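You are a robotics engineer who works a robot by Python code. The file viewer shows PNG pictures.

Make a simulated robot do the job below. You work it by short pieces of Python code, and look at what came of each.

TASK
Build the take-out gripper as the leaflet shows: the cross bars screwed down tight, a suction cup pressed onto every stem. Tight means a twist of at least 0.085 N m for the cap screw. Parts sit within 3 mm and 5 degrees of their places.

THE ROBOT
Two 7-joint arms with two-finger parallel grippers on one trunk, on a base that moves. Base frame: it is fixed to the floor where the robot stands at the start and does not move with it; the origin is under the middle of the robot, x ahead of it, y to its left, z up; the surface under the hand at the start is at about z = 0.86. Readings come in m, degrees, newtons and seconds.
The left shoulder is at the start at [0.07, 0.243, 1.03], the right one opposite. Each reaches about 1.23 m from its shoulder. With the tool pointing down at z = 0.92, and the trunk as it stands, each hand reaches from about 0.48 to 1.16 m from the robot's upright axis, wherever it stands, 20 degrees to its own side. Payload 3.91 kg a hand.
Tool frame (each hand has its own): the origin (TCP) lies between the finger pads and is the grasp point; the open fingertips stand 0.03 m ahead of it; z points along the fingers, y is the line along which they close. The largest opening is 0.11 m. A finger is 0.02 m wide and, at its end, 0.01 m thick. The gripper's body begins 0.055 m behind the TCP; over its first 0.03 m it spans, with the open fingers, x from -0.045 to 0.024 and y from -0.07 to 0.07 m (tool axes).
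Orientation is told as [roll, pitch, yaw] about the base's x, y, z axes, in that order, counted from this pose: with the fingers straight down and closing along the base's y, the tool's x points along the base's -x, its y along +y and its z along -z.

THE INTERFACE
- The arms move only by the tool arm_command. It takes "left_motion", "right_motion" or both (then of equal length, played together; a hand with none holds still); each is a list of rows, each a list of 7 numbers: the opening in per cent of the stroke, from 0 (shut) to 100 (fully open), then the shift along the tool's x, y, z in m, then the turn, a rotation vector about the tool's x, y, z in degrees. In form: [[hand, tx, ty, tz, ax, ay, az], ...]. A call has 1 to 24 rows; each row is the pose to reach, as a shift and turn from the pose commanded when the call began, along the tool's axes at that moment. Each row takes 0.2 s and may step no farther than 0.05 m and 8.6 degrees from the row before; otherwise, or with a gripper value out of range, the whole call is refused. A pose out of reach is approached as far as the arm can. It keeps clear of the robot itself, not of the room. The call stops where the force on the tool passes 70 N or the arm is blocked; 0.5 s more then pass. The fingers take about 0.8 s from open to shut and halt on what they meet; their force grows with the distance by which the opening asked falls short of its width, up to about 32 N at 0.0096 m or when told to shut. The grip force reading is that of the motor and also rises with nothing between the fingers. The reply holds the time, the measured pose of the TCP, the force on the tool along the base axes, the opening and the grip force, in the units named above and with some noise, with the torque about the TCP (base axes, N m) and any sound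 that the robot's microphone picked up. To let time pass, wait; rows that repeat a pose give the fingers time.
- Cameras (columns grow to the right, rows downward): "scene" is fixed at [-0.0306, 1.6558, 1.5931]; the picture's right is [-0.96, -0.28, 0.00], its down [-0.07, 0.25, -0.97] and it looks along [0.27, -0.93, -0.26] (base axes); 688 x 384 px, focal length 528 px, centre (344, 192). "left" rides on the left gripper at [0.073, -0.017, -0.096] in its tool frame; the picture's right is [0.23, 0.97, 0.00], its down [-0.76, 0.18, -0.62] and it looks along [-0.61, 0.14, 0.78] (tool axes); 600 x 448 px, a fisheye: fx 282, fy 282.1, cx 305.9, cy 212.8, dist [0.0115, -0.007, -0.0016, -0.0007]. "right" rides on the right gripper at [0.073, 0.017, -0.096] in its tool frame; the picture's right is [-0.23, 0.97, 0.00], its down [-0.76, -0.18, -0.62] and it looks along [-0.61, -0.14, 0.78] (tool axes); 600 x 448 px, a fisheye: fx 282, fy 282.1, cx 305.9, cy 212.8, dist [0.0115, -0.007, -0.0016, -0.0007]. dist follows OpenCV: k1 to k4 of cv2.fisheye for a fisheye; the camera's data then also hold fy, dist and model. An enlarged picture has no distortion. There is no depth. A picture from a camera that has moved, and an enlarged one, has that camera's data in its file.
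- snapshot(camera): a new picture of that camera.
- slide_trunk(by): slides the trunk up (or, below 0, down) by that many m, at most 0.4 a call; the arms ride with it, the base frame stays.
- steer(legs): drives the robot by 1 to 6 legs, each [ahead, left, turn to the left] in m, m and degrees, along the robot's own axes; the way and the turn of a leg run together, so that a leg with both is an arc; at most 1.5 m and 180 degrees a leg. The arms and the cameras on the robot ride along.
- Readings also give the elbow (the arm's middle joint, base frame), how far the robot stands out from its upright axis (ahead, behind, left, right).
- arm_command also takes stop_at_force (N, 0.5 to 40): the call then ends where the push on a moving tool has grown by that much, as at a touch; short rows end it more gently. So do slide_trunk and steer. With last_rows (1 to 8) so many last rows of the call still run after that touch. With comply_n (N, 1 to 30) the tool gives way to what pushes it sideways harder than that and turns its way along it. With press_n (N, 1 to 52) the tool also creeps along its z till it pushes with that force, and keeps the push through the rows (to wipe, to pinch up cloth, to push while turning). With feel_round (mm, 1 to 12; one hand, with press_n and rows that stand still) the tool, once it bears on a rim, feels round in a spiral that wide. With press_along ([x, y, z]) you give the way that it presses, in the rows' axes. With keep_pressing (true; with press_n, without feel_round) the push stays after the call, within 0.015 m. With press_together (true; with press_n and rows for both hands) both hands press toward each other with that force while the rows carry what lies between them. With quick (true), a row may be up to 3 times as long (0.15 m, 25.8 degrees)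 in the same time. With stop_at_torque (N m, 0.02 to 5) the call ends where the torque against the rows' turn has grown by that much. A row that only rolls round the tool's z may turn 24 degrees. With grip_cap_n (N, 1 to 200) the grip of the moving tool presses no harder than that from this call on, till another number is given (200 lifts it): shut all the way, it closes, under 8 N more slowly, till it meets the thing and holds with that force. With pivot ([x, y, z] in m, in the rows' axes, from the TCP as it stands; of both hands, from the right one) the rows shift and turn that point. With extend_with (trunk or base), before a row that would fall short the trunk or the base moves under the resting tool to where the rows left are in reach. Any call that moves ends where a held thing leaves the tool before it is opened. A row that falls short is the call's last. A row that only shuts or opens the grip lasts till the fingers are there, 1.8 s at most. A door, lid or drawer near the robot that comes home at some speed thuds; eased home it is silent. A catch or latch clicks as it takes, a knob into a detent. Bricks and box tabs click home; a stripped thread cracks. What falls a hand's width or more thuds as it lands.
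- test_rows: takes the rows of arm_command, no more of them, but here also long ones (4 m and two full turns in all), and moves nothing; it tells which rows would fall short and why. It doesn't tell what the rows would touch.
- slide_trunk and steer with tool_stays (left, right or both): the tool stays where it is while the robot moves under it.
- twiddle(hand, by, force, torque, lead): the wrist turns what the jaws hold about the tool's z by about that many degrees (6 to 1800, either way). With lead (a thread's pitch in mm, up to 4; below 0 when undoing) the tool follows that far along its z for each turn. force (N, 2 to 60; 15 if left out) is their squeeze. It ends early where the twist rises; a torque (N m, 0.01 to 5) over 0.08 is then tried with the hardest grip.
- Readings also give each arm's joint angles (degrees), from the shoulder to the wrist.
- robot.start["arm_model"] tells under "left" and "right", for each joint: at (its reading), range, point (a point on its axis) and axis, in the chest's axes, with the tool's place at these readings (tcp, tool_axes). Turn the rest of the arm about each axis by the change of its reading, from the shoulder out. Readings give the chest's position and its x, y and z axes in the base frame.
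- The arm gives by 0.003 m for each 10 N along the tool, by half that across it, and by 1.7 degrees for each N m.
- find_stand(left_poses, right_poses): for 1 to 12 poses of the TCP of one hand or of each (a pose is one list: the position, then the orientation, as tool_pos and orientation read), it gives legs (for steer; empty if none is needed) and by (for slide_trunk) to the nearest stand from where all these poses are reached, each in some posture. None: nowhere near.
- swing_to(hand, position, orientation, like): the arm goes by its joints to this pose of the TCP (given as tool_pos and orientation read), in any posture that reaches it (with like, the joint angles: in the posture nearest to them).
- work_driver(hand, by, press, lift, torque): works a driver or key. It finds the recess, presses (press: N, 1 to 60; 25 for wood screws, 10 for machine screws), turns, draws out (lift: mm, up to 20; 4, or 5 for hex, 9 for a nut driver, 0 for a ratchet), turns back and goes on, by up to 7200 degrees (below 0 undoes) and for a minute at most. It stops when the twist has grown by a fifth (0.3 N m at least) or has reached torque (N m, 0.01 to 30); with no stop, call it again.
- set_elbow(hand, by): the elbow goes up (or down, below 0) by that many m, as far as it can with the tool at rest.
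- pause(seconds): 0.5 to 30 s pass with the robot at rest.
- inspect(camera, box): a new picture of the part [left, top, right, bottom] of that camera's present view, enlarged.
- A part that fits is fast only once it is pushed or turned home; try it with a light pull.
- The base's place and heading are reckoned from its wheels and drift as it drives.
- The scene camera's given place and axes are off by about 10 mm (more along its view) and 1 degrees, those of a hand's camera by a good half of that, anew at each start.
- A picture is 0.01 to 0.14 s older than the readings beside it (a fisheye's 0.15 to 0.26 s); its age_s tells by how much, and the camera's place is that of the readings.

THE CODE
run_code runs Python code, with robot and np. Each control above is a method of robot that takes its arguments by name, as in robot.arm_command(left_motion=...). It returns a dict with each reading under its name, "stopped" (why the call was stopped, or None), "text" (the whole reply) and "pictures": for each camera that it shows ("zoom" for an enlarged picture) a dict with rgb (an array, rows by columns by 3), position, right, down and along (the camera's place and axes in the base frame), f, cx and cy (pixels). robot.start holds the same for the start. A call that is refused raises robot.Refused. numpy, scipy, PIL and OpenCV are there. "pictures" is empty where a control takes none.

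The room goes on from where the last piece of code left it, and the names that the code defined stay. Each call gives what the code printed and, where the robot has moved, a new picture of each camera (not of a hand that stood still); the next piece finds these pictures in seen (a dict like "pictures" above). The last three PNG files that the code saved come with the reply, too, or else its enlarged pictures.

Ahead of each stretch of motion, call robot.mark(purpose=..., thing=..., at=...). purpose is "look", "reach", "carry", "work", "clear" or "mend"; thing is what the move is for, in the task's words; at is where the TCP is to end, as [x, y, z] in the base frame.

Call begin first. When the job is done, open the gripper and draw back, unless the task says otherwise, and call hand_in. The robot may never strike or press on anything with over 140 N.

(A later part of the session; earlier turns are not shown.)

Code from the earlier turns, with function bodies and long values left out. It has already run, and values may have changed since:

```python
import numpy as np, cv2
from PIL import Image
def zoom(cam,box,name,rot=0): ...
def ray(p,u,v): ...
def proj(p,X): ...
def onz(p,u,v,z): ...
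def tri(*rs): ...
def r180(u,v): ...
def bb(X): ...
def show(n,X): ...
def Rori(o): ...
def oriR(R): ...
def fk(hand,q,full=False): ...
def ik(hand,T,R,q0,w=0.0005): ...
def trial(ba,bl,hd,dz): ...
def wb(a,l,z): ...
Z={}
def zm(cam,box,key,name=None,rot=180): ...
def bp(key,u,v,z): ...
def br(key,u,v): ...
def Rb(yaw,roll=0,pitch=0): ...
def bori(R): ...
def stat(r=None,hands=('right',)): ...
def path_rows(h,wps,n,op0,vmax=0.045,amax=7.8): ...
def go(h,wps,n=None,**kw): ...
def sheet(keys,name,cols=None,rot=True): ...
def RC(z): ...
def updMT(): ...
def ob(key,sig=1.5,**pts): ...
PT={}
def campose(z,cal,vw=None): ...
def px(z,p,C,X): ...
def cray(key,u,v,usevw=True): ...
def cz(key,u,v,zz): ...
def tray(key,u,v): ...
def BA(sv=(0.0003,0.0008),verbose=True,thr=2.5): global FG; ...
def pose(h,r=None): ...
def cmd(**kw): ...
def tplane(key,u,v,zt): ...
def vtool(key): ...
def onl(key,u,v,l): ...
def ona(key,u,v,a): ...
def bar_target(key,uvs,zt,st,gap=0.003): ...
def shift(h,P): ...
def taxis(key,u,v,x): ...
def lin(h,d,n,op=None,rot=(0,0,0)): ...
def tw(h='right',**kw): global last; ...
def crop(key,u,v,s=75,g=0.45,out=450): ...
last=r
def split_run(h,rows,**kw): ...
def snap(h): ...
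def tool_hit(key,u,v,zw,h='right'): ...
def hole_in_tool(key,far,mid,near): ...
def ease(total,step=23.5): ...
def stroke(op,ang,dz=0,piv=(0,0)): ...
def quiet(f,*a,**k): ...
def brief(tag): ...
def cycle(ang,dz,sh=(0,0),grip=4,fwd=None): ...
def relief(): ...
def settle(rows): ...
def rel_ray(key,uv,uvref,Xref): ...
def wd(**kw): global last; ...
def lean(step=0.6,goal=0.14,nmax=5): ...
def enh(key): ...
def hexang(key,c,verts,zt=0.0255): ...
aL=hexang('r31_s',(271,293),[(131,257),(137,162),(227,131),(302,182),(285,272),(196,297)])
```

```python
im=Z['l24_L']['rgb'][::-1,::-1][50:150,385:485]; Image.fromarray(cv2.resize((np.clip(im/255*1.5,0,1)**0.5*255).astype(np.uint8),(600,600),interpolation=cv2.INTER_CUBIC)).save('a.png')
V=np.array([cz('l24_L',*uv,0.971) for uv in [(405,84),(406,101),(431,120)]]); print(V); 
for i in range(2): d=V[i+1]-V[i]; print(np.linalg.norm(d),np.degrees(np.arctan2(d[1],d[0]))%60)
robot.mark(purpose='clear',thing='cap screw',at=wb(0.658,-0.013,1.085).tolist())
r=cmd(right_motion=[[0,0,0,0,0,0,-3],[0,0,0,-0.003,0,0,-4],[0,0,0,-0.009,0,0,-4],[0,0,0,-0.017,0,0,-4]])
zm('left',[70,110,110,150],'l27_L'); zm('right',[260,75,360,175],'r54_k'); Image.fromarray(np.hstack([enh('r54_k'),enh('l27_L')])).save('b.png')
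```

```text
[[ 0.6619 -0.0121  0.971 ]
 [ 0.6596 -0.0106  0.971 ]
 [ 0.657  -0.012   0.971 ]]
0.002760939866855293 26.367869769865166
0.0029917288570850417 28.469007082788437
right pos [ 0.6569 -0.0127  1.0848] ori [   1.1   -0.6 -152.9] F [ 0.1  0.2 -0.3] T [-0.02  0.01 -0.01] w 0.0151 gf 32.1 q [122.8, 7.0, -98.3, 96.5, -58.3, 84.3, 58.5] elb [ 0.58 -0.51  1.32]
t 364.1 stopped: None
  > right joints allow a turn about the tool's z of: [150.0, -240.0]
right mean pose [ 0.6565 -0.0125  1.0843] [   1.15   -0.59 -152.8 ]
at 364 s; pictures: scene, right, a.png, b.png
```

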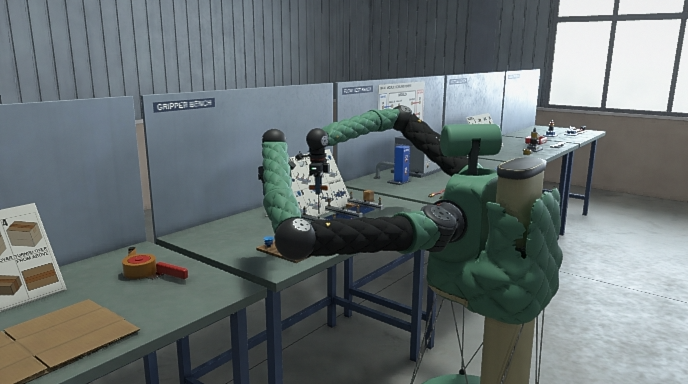

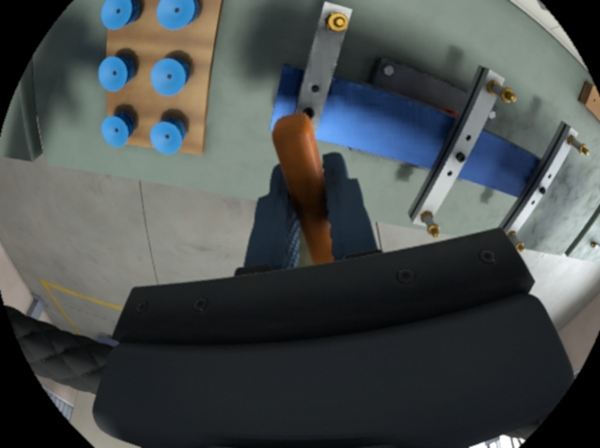

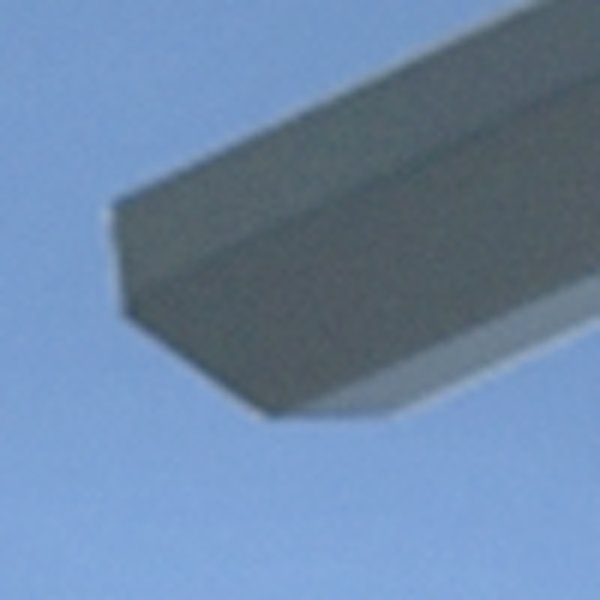

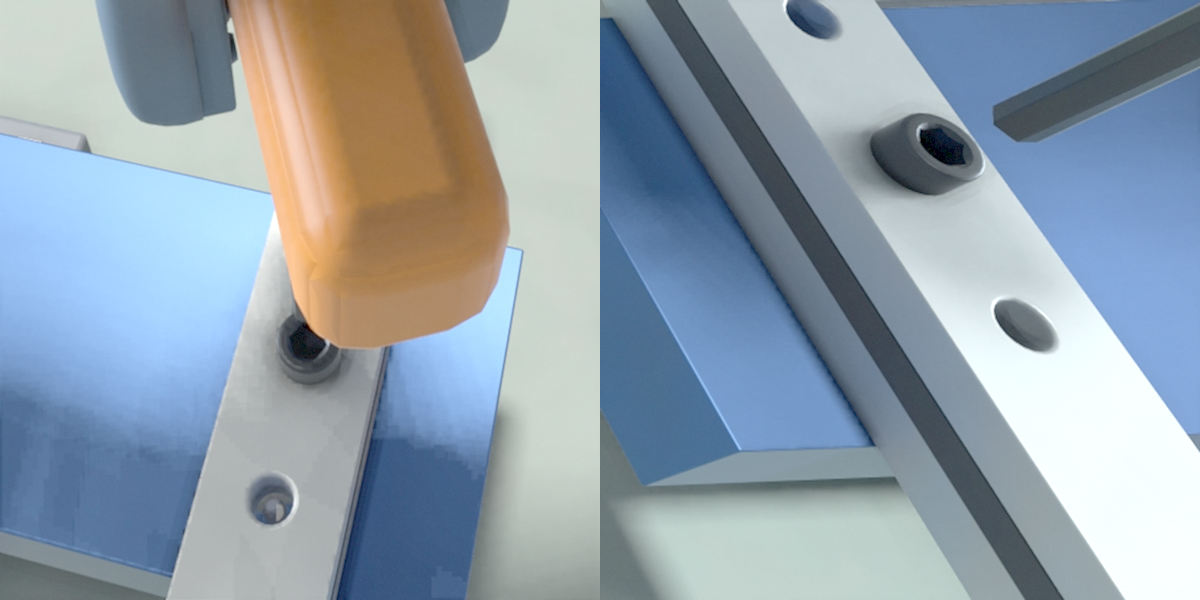

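```python
HM=np.array([PT['bMm'][0],PT['bMm'][1],0.956]); print(HM)
robot.mark(purpose='carry',thing='hex key',at=wb(HM[0],HM[1],1.076).tolist())
wps=[((0.658,-0.09,1.095),Rb(-112),0),((HM[0],HM[1],1.077),Rb(-71.1),0)]
r=cmd(right_motion=settle(path_rows('right',wps,None,0)))
zm('right',[260,75,360,175],'r55_k'); zm('left',[16,138,42,172],'l28_M'); Image.fromarray(np.hstack([enh('r55_k'),enh('l28_M')])).save('a.png'); zm('scene',[330,195,360,225],'sc16','b.png')
```

```text
[ 0.6584 -0.174   0.956 ]
right pos [ 0.6604 -0.1755  1.0781] ori [ -0.4   0.2 -70.8] F [ 0.3 -1.  -0.5] T [ 0.02 -0.02 -0.05] w 0.0151 gf 32.2 q [112.1, 24.8, -87.4, 109.8, -67.1, 93.9, -22.4] elb [ 0.59 -0.68  1.22]
t 367.1 stopped: None
  > right joints allow a turn about the tool's z of: [240.0, -150.0]
right mean pose [ 0.6603 -0.1745  1.0775] [ -0.42   0.22 -70.76]
at 367 s; pictures: scene, right, a.png, b.png
```

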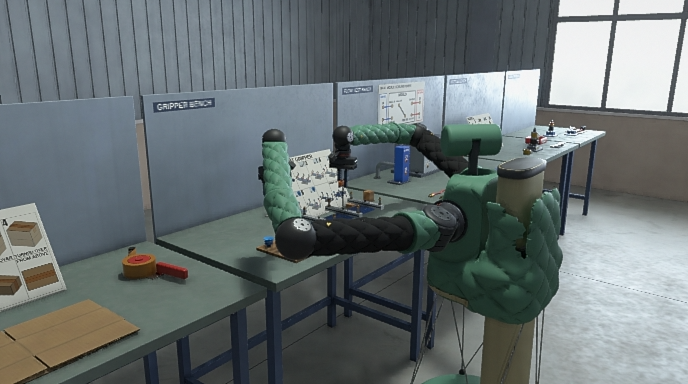

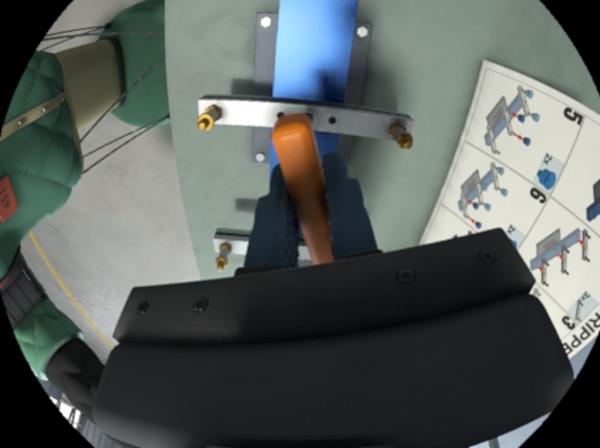

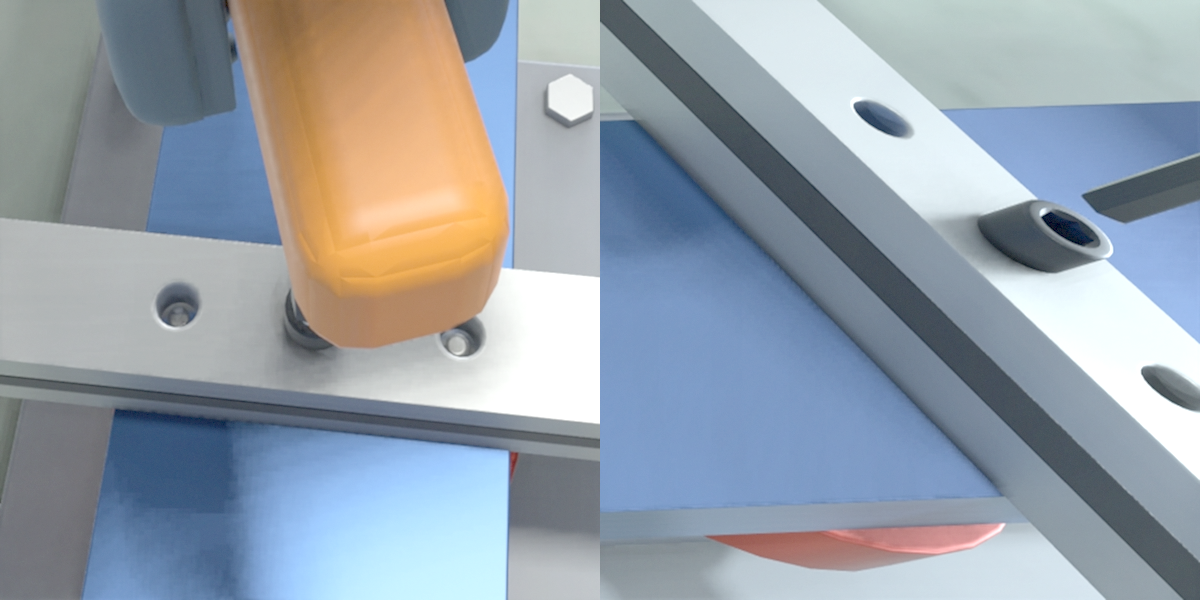

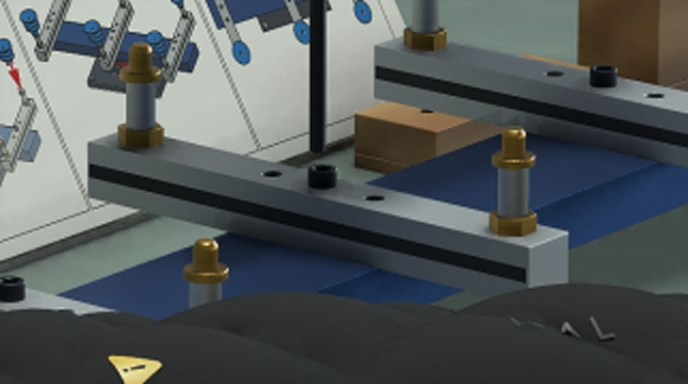

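```python
TIP=np.array([0.0,0.0004,0.1152])
def head_from_holes(key,f,n):
    a=tool_hit(key,*f,0.950)[0]; b=tool_hit(key,*n,0.950)[0]; p,R=pose('right')
    hd=(a+b)/2+R.T@np.array([0,0,0.006]); print('spacing',np.linalg.norm(a-b),'head in tool',hd,'move',hd-TIP); return hd-TIP
mv=head_from_holes('r55_k',(177,305),(461,336))
X,e=tri(rel_ray('l28_M',(514,207),(472,229),wb(*HM)),rel_ray('sc16',(317.5,150),(322,169),wb(*HM))); d=X-wb(*HM); print('tip-head',bb(d),e,'move in tool',-pose('right')[1].T@d)
```

```text
spacing 0.04384930308513437 head in tool [-0.001  -0.0011  0.1215] move [-0.001  -0.0015  0.0063]
tip-head [0.0008 0.0014 0.0067] [np.float64(7.421702322121592e-05), np.float64(6.929672566517466e-05)] move in tool [-0.0011 -0.0012  0.0067]
at 367 s; pictures: none, as the robot has not moved
```

```python
robot.mark(purpose='work',thing='cap screw',at=wb(HM[0],HM[1],1.068).tolist())
rows=[[0,-0.0007,-0.0009,0.001,0,0,0]]+[[0,-0.00105,-0.00135,z,0,0,0] for z in (0.003,0.0048,0.0062,0.0075,0.0088,0.01,0.011)]
r=cmd(right_motion=rows,stop_at_force=6)
zm('left',[16,138,42,172],'l29_M'); zm('right',[260,75,360,175],'r56_k'); Image.fromarray(np.hstack([enh('r56_k'),enh('l29_M')])).save('a.png')
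```

```text
right pos [ 0.6598 -0.1756  1.0664] ori [ -0.3   0.1 -70.9] F [-0.1 -0.2  4.1] T [-0.1   0.07 -0.04] w 0.0151 gf 31.2 q [111.5, 25.1, -87.8, 110.5, -67.8, 93.4, -22.2] elb [ 0.59 -0.67  1.22]
t 369.1 stopped: None
  > right joints allow a turn about the tool's z of: [240.0, -150.0]
right mean pose [ 0.6597 -0.1757  1.067 ] [ -0.37   0.17 -70.85]
at 369 s; pictures: scene, right, a.png
```

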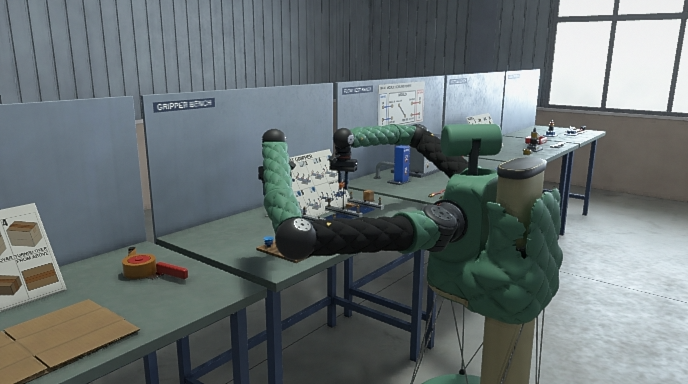

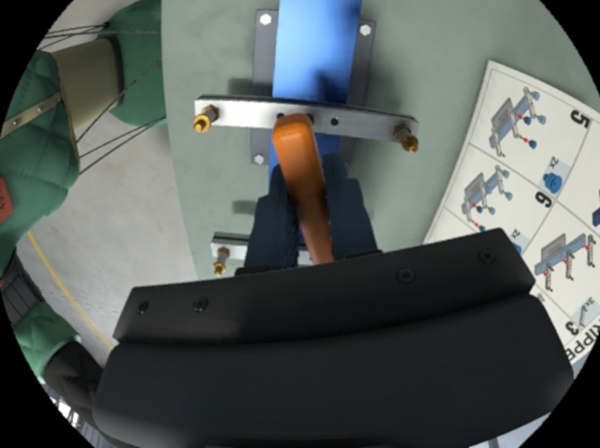

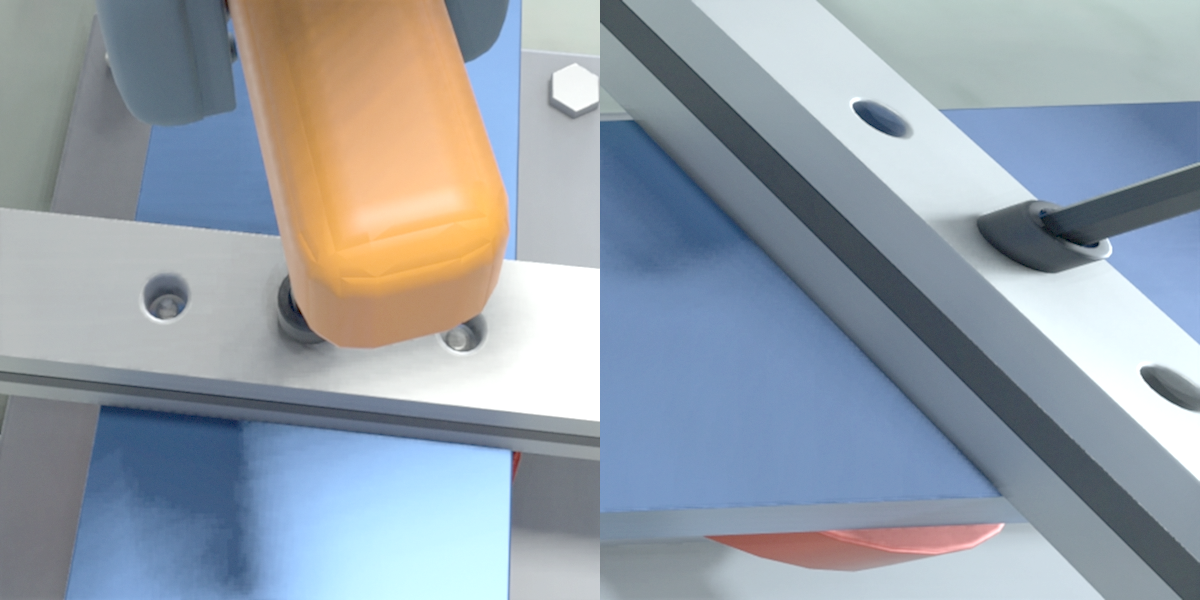

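```python
def tighten():
    for k in range(2):
        r=cmd(right_motion=[[0,0,0,0.0002*j/24,0,0,4.0*j] for j in range(1,25)],stop_at_torque=0.13)
        if r['stopped'] or r['right_wrist_torque'][2]>0.1: return True
    return False
if tighten(): lean(step=0.8,nmax=6)
zm('left',[16,138,42,172],'l30_M'); zm('right',[260,75,360,175],'r57_k'); Image.fromarray(np.hstack([enh('r57_k'),enh('l30_M')])).save('a.png')
```

```text
right pos [ 0.6594 -0.1757  1.0675] ori [  -0.1   -0.4 -166.8] F [-2.4 -0.   4.3] T [0.05 0.28 0.06] w 0.0151 gf 31.9 q [122.7, 24.2, -100.3, 110.4, -60.8, 83.7, 69.2] elb [ 0.55 -0.67  1.3 ]
t 374.5 stopped: None
  > right joints allow a turn about the tool's z of: [140.0, -250.0]
right mean pose [ 0.6587 -0.1746  1.0673] [  -0.04   -0.41 -166.85]
right pos [ 0.6598 -0.1757  1.0674] ori [  0.1  -0.5 148.9] F [-0.2 -0.7  2.2] T [-0.09  0.04  0.02] w 0.0151 gf 31.7 q [128.6, 23.0, -107.0, 110.4, -56.5, 78.4, 110.3] elb [ 0.53 -0.66  1.34]
t 379.0 stopped: stopped in row 12 (right hand): the torque grew by the amount asked; the commanded pose is now the measured one
  > right joints allow a turn about the tool's z of: [100.0, -290.0]
  > stopped in row 12 (right hand): the torque grew by the amount asked; the commanded pose is now the measured one
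right mean pose [ 0.6593 -0.1757  1.0676] [  0.1   -0.49 148.9 ]
yaw 148.0 Tz 0.09 F [-0.2, -0.5, 1.8] None []
yaw 147.22 Tz 0.14 F [-1.5, -0.4, 1.2] None []
at 380 s; pictures: scene, right, a.png
```

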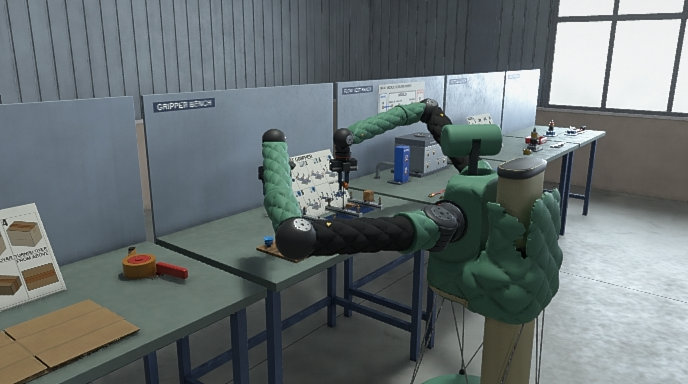

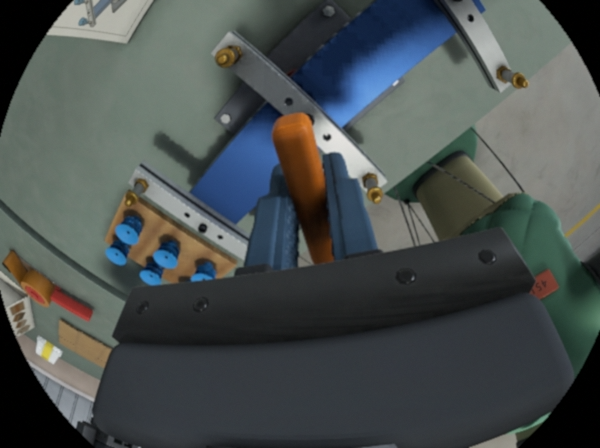

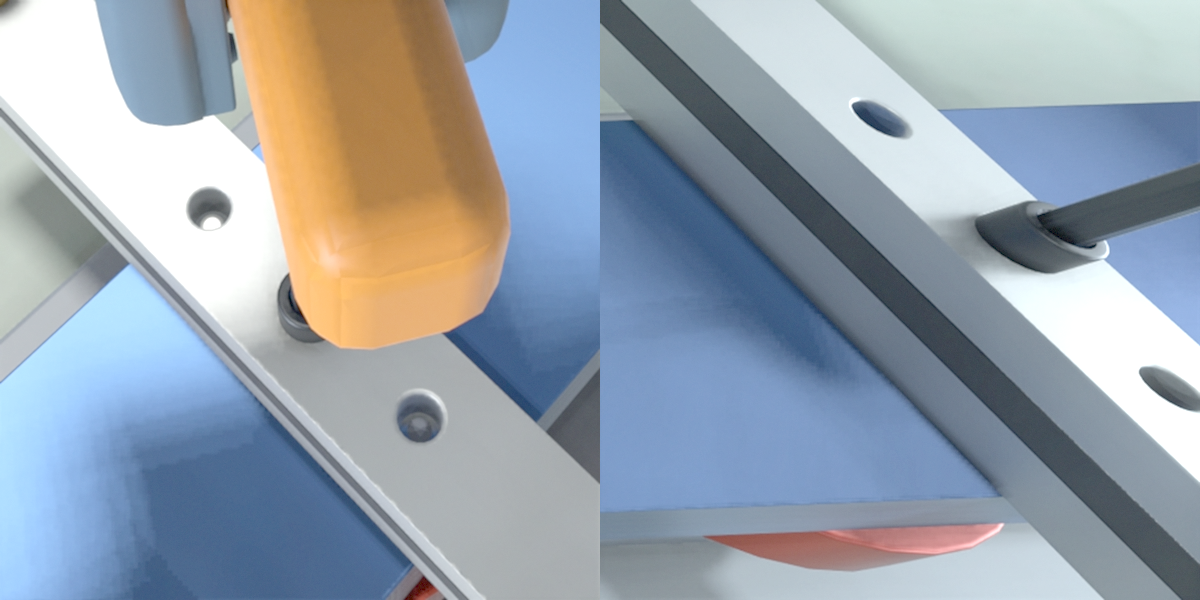

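```python
robot.mark(purpose='clear',thing='cap screw',at=wb(HM[0],HM[1],1.08).tolist())
r=cmd(right_motion=[[0,0,0,0,0,0,-3],[0,0,0,-0.004,0,0,-4],[0,0,0,-0.013,0,0,-4]])
HR=np.array([0.6596,-0.3337,0.956])
robot.mark(purpose='carry',thing='hex key',at=wb(HR[0],HR[1],1.076).tolist())
wps=[((0.659,-0.25,1.095),Rb(-128),0),((HR[0],HR[1],1.077),Rb(-47.9),0)]
rows=path_rows('right',wps,None,0); rows=settle(rows) if len(rows)<=22 else rows; print(len(rows),rows[-1])
r=cmd(right_motion=rows)
zm('right',[260,75,360,175],'r58_k'); zm('left',[0,150,15,185],'l31_R'); Image.fromarray(np.hstack([enh('r58_k'),enh('l31_R')])).save('a.png'); zm('scene',[352,190,382,220],'sc17','b.png')
```

```text
right pos [ 0.6599 -0.1766  1.0792] ori [ -0.2  -0.4 151.3] F [-0.7  0.  -1.6] T [-0.03 -0.01  0.  ] w 0.0151 gf 31.7 q [128.8, 23.4, -106.0, 110.0, -56.4, 79.4, 107.7] elb [ 0.53 -0.66  1.34]
t 381.1 stopped: None
  > right joints allow a turn about the tool's z of: [100.0, -290.0]
right mean pose [ 0.6593 -0.1762  1.0795] [ -0.23  -0.35 151.35]
24 [   0.        0.0758    0.1381    0.0015   -0.5422   -0.2341 -160.7482]
right pos [ 0.6588 -0.332   1.0774] ori [ -0.3  -0.1 -48.1] F [-0.3  0.7 -0.3] T [ 0.01  0.02 -0.02] w 0.0151 gf 32.0 q [109.7, 41.4, -84.2, 117.7, -68.1, 99.4, -52.5] elb [ 0.52 -0.81  1.18]
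t 386.1 stopped: None
  > right joints allow a turn about the tool's z of: [250.0, -120.0]
right mean pose [ 0.6589 -0.3321  1.0776] [ -0.33  -0.06 -48.13]
at 386 s; pictures: scene, right, a.png, b.png
```

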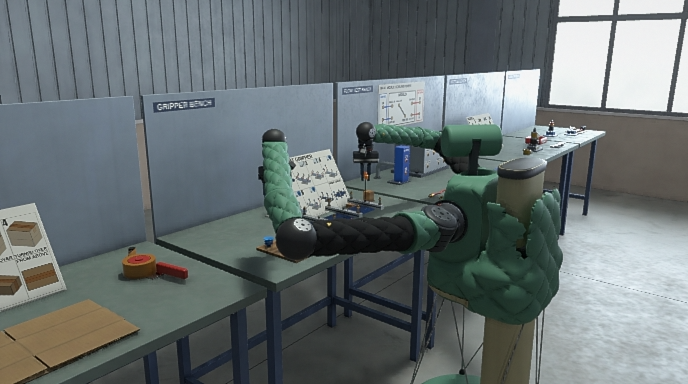

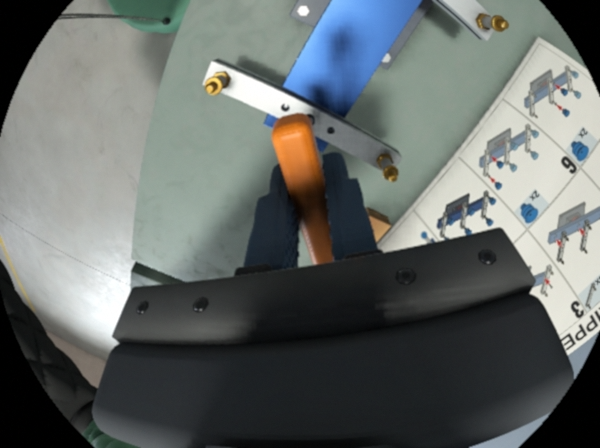

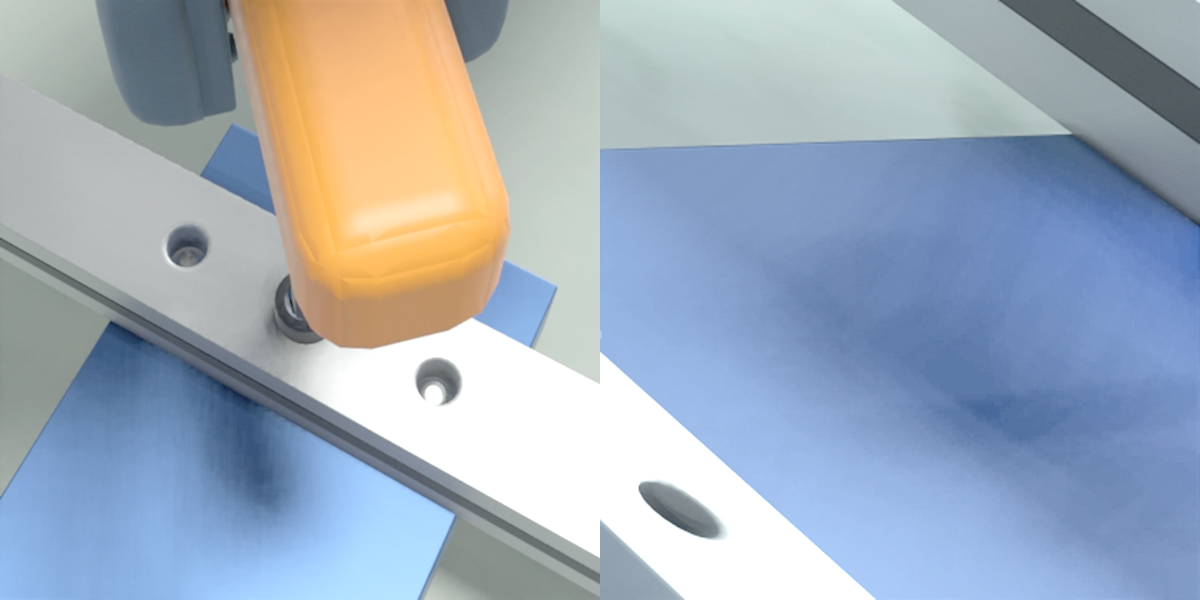

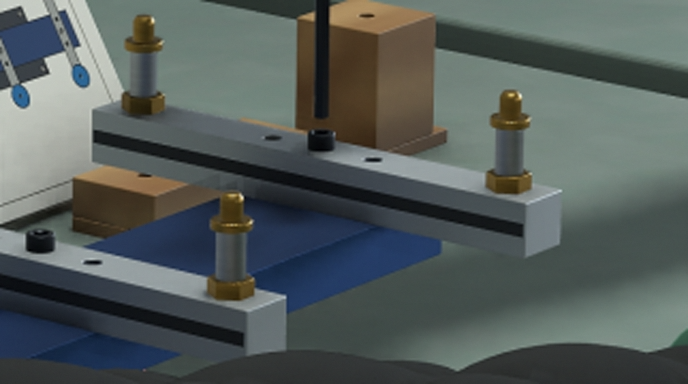

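```python
mv=head_from_holes('r58_k',(186.5,246),(438,381))
robot.mark(purpose='work',thing='cap screw',at=wb(HR[0],HR[1],1.068).tolist())
if np.linalg.norm(mv[:2])<0.004:
    rows=[[0,mv[0]*0.7,mv[1]*0.7,0.001,0,0,0]]+[[0,mv[0],mv[1],z,0,0,0] for z in (0.003,0.0048,0.0062,0.0075,0.0088,0.01,0.011)]
    r=cmd(right_motion=rows,stop_at_force=6)
    zm('right',[260,75,360,175],'r59_k'); Image.fromarray(enh('r59_k')).save('a.png'); zm('scene',[352,190,382,220],'sc18','b.png')
```

```text
spacing 0.04409035242976385 head in tool [-0.0027  0.      0.1216] move [-0.0027 -0.0004  0.0064]
right pos [ 0.6599 -0.3335  1.0671] ori [ -0.   -0.4 -48.1] F [ 1.1 -2.5  0.6] T [-0.12 -0.1   0.01] w 0.0151 gf 31.9 q [109.7, 41.8, -85.2, 118.4, -69.1, 98.5, -52.6] elb [ 0.52 -0.81  1.18]
t 388.1 stopped: None
  > right joints allow a turn about the tool's z of: [250.0, -120.0]
right mean pose [ 0.6594 -0.3344  1.0673] [  0.01  -0.45 -48.11]
at 388 s; pictures: scene, right, a.png, b.png
```

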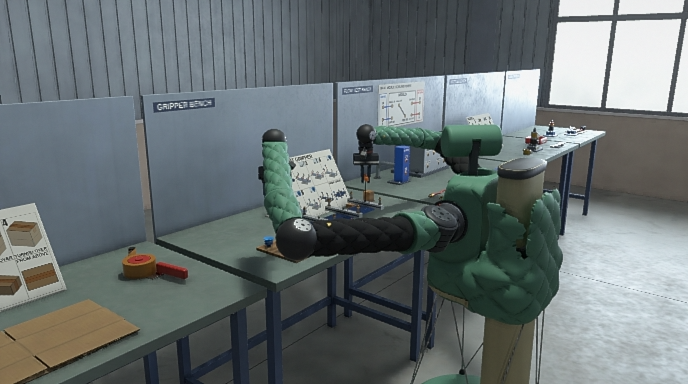

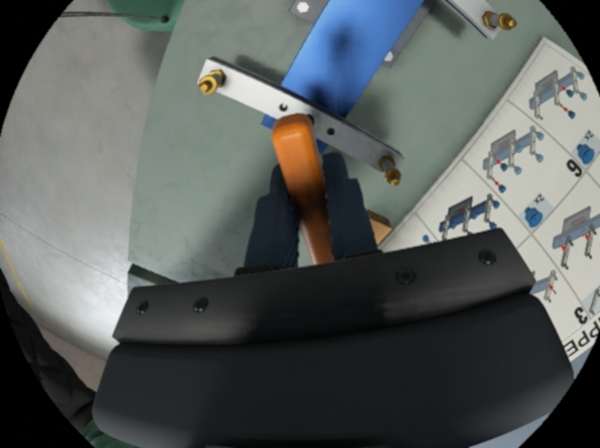

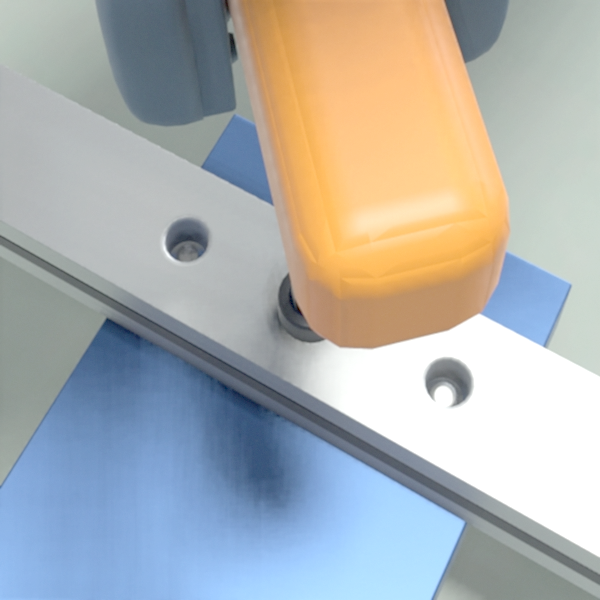

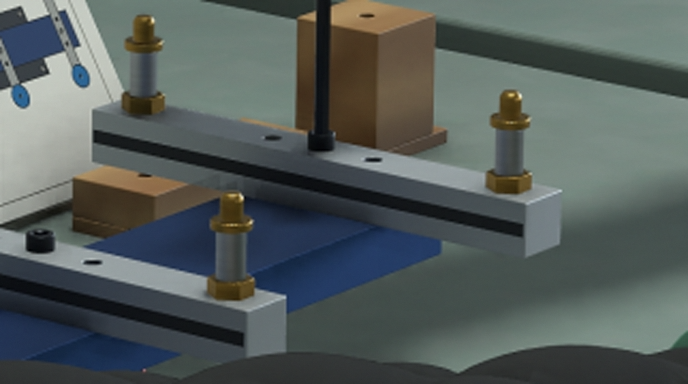

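```python
def tighten():
    for k in range(2):
        r=cmd(right_motion=[[0,0,0,(0.0008*min(j,4)/4 if k==0 else 0)+0.0002*j/24,0,0,4.0*j] for j in range(1,25)],stop_at_torque=0.13)
        if r['stopped'] or r['right_wrist_torque'][2]>0.12: return True
    return False
if tighten(): lean(step=0.8,nmax=6)
zm('right',[260,75,360,175],'r60_k'); Image.fromarray(enh('r60_k')).save('a.png'); zm('scene',[352,190,382,220],'sc19','b.png')
```

```text
right pos [ 0.6617 -0.3359  1.0669] ori [  -0.3   -0.5 -128.6] F [-1.3 -0.4  1.2] T [-0.07  0.05  0.03] w 0.0151 gf 32.5 q [116.4, 41.9, -93.6, 118.1, -65.9, 93.3, 25.4] elb [ 0.51 -0.82  1.22]
t 394.9 stopped: stopped in row 21 (right hand): the torque grew by the amount asked; the commanded pose is now the measured one
  > right joints allow a turn about the tool's z of: [170.0, -200.0]
  > stopped in row 21 (right hand): the torque grew by the amount asked; the commanded pose is now the measured one
right mean pose [ 0.6611 -0.3352  1.0673] [  -0.3    -0.48 -128.64]
yaw -129.44 Tz 0.09 F [-1.7, 0.2, 0.4] None []
yaw -129.87 Tz 0.11 F [-0.6, 1.9, 1.0] None []
yaw -130.89 Tz 0.11 F [-1.8, 0.5, 1.2] None []
yaw -131.54 Tz 0.15 F [-2.6, 1.7, 0.5] None []
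at 397 s; pictures: scene, right, a.png, b.png
```

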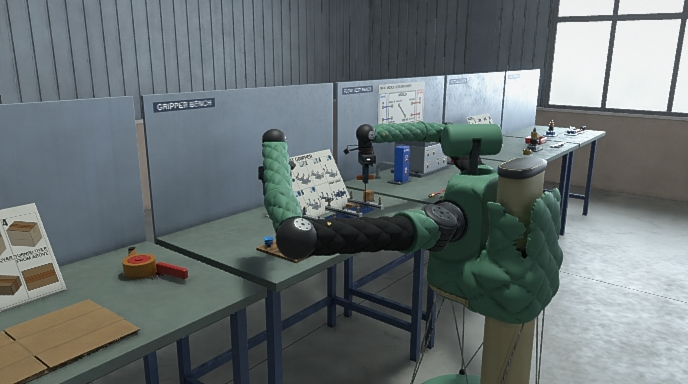

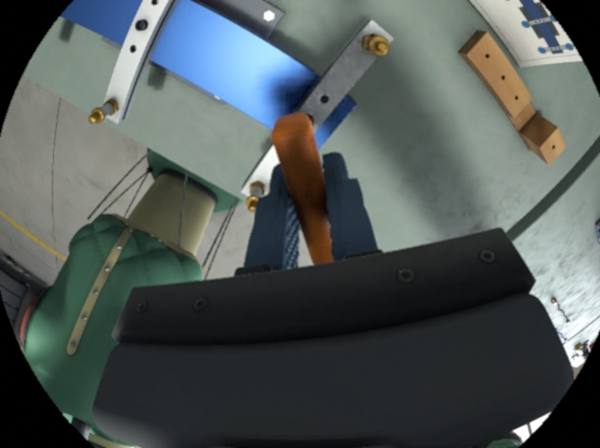

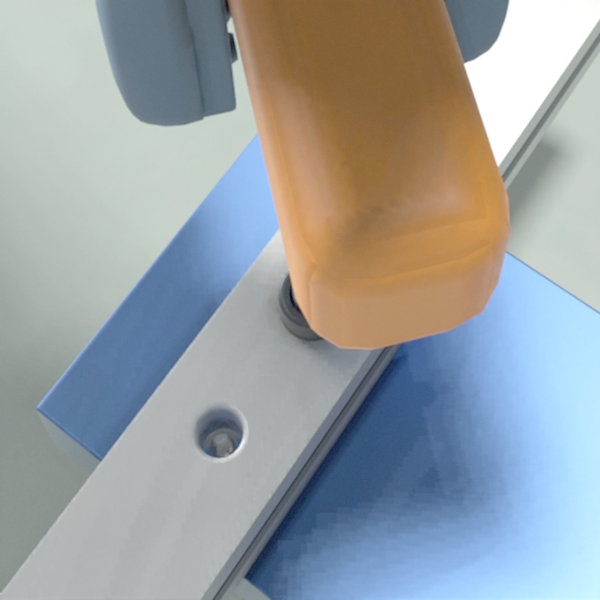

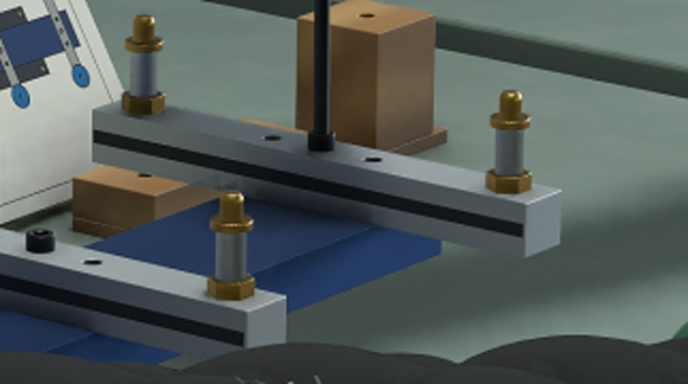

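```python
r=cmd(right_motion=[[0,0,0,0,0,0,1.0],[0,0,0,0,0,0,2.0],[0,0,0,0,0,0,3.0]])
```

```text
right pos [ 0.6609 -0.336   1.067 ] ori [  -0.1   -0.3 -134.7] F [-1.  -1.4  0.3] T [-0.03 -0.01  0.15] w 0.0151 gf 32.0 q [116.9, 41.9, -94.1, 118.3, -66.0, 92.9, 31.4] elb [ 0.51 -0.81  1.22]
t 398.0 stopped: None
  > right joints allow a turn about the tool's z of: [170.0, -210.0]
right mean pose [ 0.6601 -0.3351  1.0672] [  -0.13   -0.31 -134.67]
at 398 s; pictures: scene, right
```

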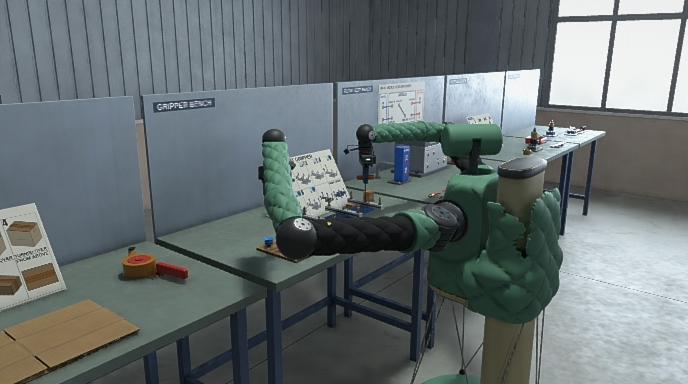

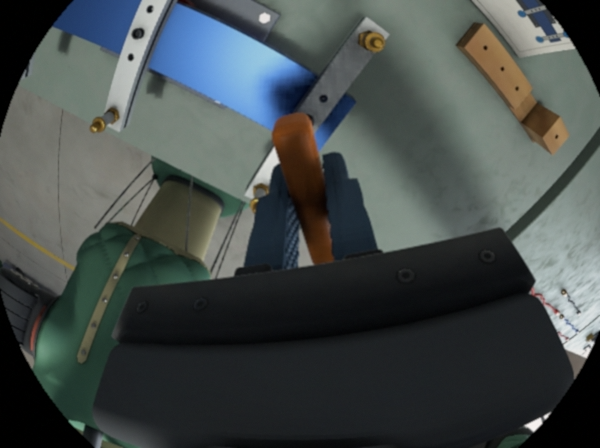

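```python
robot.mark(purpose='clear',thing='cap screw',at=wb(HR[0],HR[1],1.08).tolist())
r=cmd(right_motion=[[0,0,0,0,0,0,-3],[0,0,0,-0.004,0,0,-4],[0,0,0,-0.014,0,0,-4]])
robot.mark(purpose='carry',thing='hex key',at=wb(0.8314,-0.5996,0.982).tolist())
wps=[((0.69,-0.41,1.10),Rb(-118),0),((0.80,-0.57,1.075),Rb(-96),0),((0.8314,-0.5996,1.043),Rb(-90),0)]
r=cmd(right_motion=settle(path_rows('right',wps,None,0)))
zm('right',[255,65,355,165],'r61_k'); Image.fromarray(enh('r61_k')).save('a.png'); zm('scene',[355,175,385,205],'sc20','b.png')
```

```text
right pos [ 0.6611 -0.3344  1.0808] ori [   0.1   -0.1 -131.1] F [-0.7 -0.1 -0.8] T [ 0.    0.02 -0.02] w 0.0151 gf 31.9 q [117.1, 41.8, -92.8, 117.6, -65.4, 94.0, 27.8] elb [ 0.5  -0.81  1.23]
t 399.0 stopped: None
  > right joints allow a turn about the tool's z of: [170.0, -200.0]
right mean pose [ 0.6611 -0.3345  1.0806] [   0.02   -0.14 -131.08]
right pos [ 0.8326 -0.5997  1.0428] ori [  0.    0.1 -89.6] F [-0.3 -0.6  0.2] T [-0.01 -0.02  0.  ] w 0.0151 gf 31.6 q [108.9, 55.9, -93.3, 97.5, -77.9, 100.4, -47.5] elb [ 0.44 -0.91  1.14]
t 401.8 stopped: None
  > right joints allow a turn about the tool's z of: [220.0, -120.0]
right mean pose [ 0.8324 -0.5996  1.0421] [ -0.02   0.12 -89.62]
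at 402 s; pictures: scene, right, a.png, b.png
```

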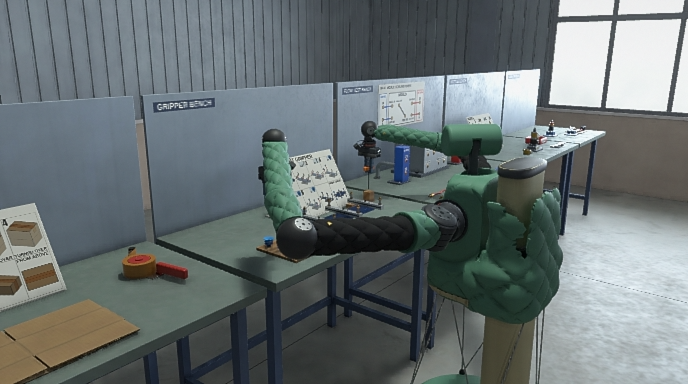

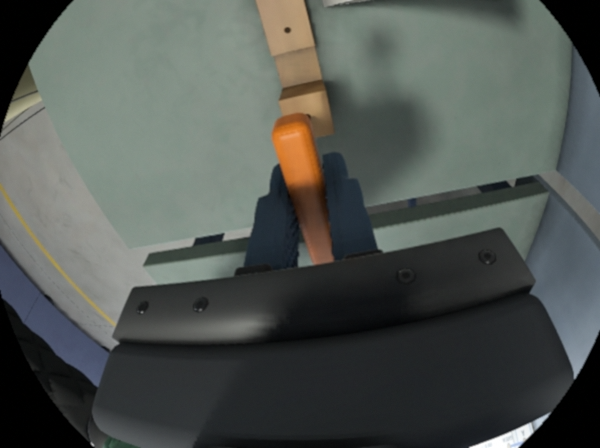

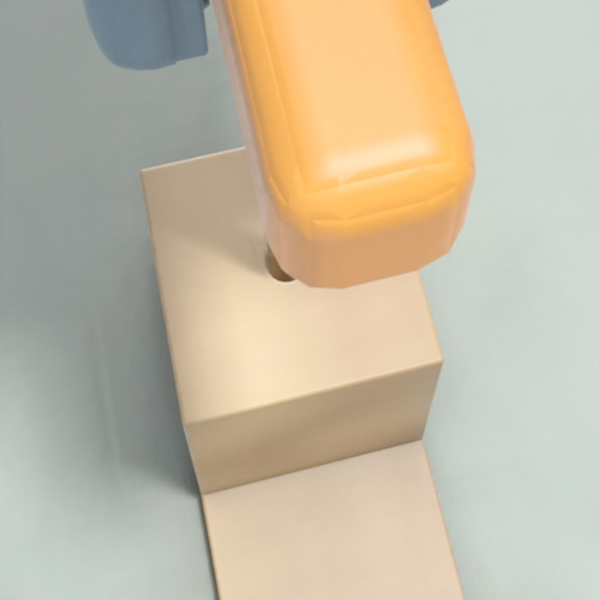

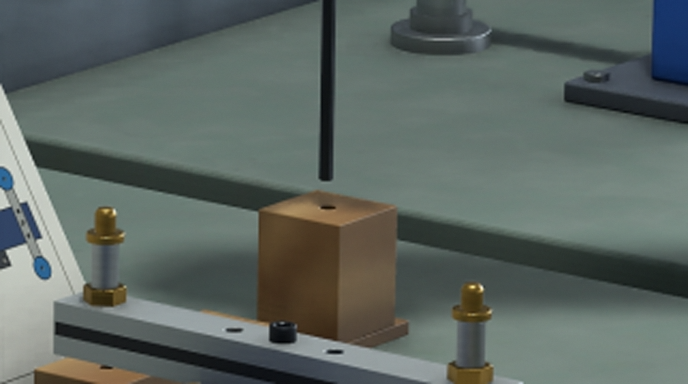

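```python
a=tool_hit('r61_k',141,171,0.9159)[0]; b=tool_hit('r61_k',443,362,0.9159)[0]; c=tool_hit('r61_k',184,423,0.9159)[0]
hole=(a+b)/2; print(hole,np.linalg.norm(a-b),tool_hit('r61_k',284,262,0.9159)[0]); mv=hole-TIP; print(mv)
rows=[[0,mv[0]*0.7,mv[1]*0.7,0.002,0,0,0]]+[[0,mv[0],mv[1],z,0,0,0] for z in (0.006,0.009,0.011,0.013,0.016,0.021,0.03,0.04,0.05,0.056,0.0595,0.061)]
r=cmd(right_motion=rows,stop_at_force=5)
zm('scene',[355,170,385,205],'sc21','b.png')
```

```text
[-0.0003 -0.0005  0.1262] 0.055762946946945786 [-0.0005 -0.0002  0.1262]
[-0.0003 -0.0009  0.011 ]
right pos [ 0.8314 -0.6008  1.0294] ori [ -0.1   0.1 -89.6] F [ 0.6 -0.1 -0.5] T [ 0.01  0.   -0.01] w 0.0151 gf 32.1 q [108.0, 56.3, -93.2, 98.1, -78.4, 99.7, -47.3] elb [ 0.44 -0.91  1.13]
t 403.8 stopped: stopped in row 7 (right hand): the force on the tool changed by as much as was asked; the commanded pose now lies on the row's line, as far along as the tool got
  > right joints allow a turn about the tool's z of: [220.0, -120.0]
  > stopped in row 7 (right hand): the force on the tool changed by as much as was asked; the commanded pose now lies on the row's line, as far along as the tool got
right mean pose [ 0.8309 -0.6006  1.0297] [ -0.08   0.18 -89.6 ]
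at 404 s; pictures: scene, right, b.png
```

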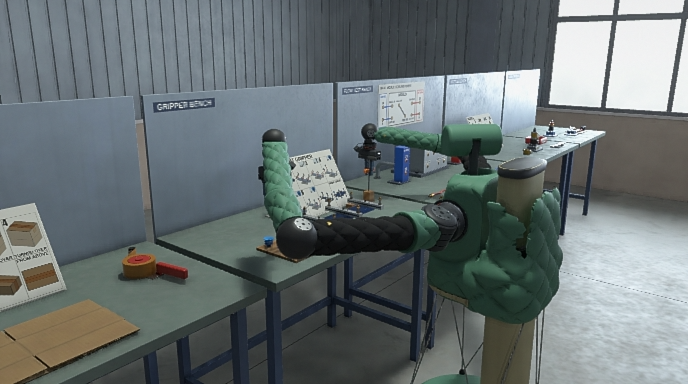

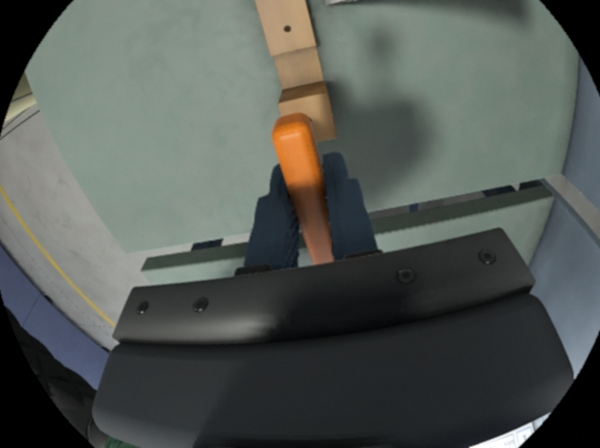

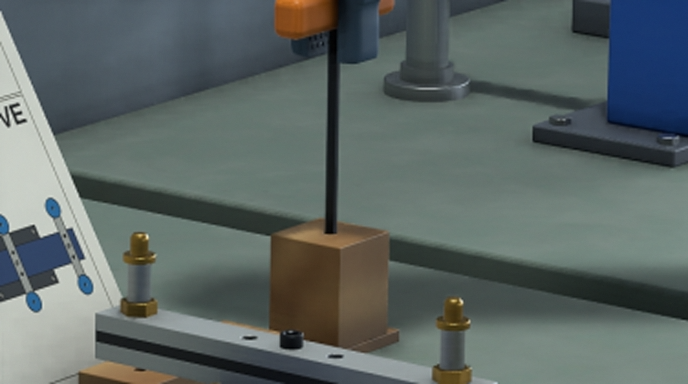

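```python
zm('right',[255,65,355,165],'r62_k'); Image.fromarray(enh('r62_k')).save('a.png'); zm('scene',[362,186,376,198],'sc22','b.png')
```

```text
at 404 s; pictures: a.png, b.png
```

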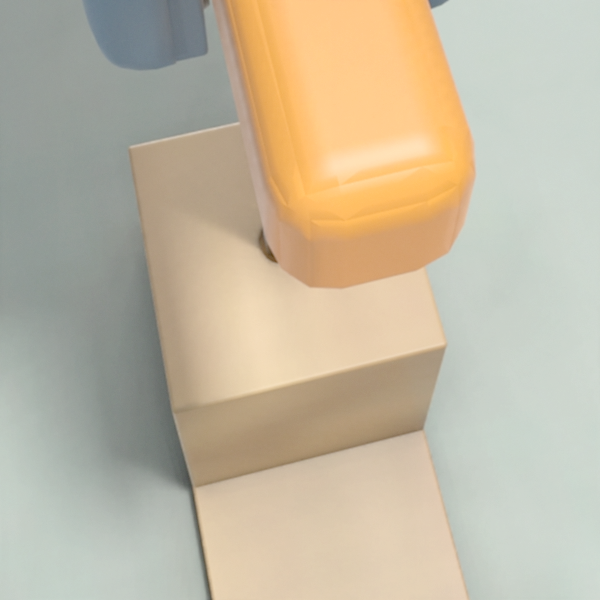

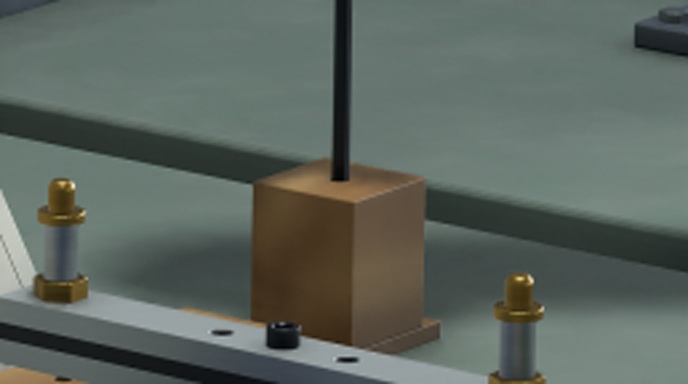

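```python
a=tool_hit('r62_k',130,147,0.9159)[0]; b=tool_hit('r62_k',447,346,0.9159)[0]
hole=(a+b)/2; mv=hole-TIP; print(hole,np.linalg.norm(a-b),mv)
im=Z['r62_k']['rgb'][::-1,::-1][205:285,235:315]; Image.fromarray(cv2.resize((np.clip(im/255*1.3,0,1)**0.6*255).astype(np.uint8),(560,560),interpolation=cv2.INTER_CUBIC)).save('a.png')
```

```text
[0.0007 0.0002 0.1138] 0.05586625256807197 [ 0.0007 -0.0002 -0.0014]
at 404 s; pictures: a.png
```

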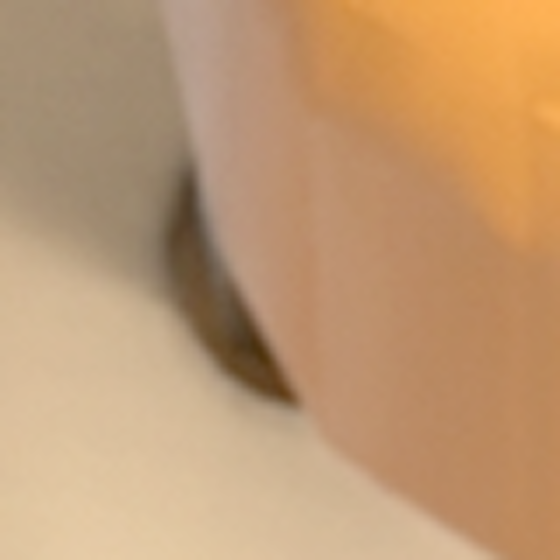

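```python
rows=[[0,0.0008,0.0003,z,0,0,0] for z in (-0.0003,0.001,0.003,0.006,0.011,0.02,0.03,0.04,0.044,0.047,0.0485)]
r=cmd(right_motion=rows,stop_at_force=6)
zm('scene',[355,170,385,205],'sc23','b.png')
```

```text
right pos [ 0.8318 -0.5999  0.9819] ori [ -0.3   0.2 -89.6] F [-0.2 -0.2  0.6] T [-0.04  0.01 -0.02] w 0.0151 gf 32.5 q [104.8, 57.1, -93.8, 99.7, -80.7, 96.8, -46.9] elb [ 0.44 -0.92  1.11]
t 407.0 stopped: None
  > right joints allow a turn about the tool's z of: [220.0, -120.0]
right mean pose [ 0.8315 -0.5999  0.9824] [ -0.26   0.17 -89.61]
at 407 s; pictures: scene, right, b.png
```

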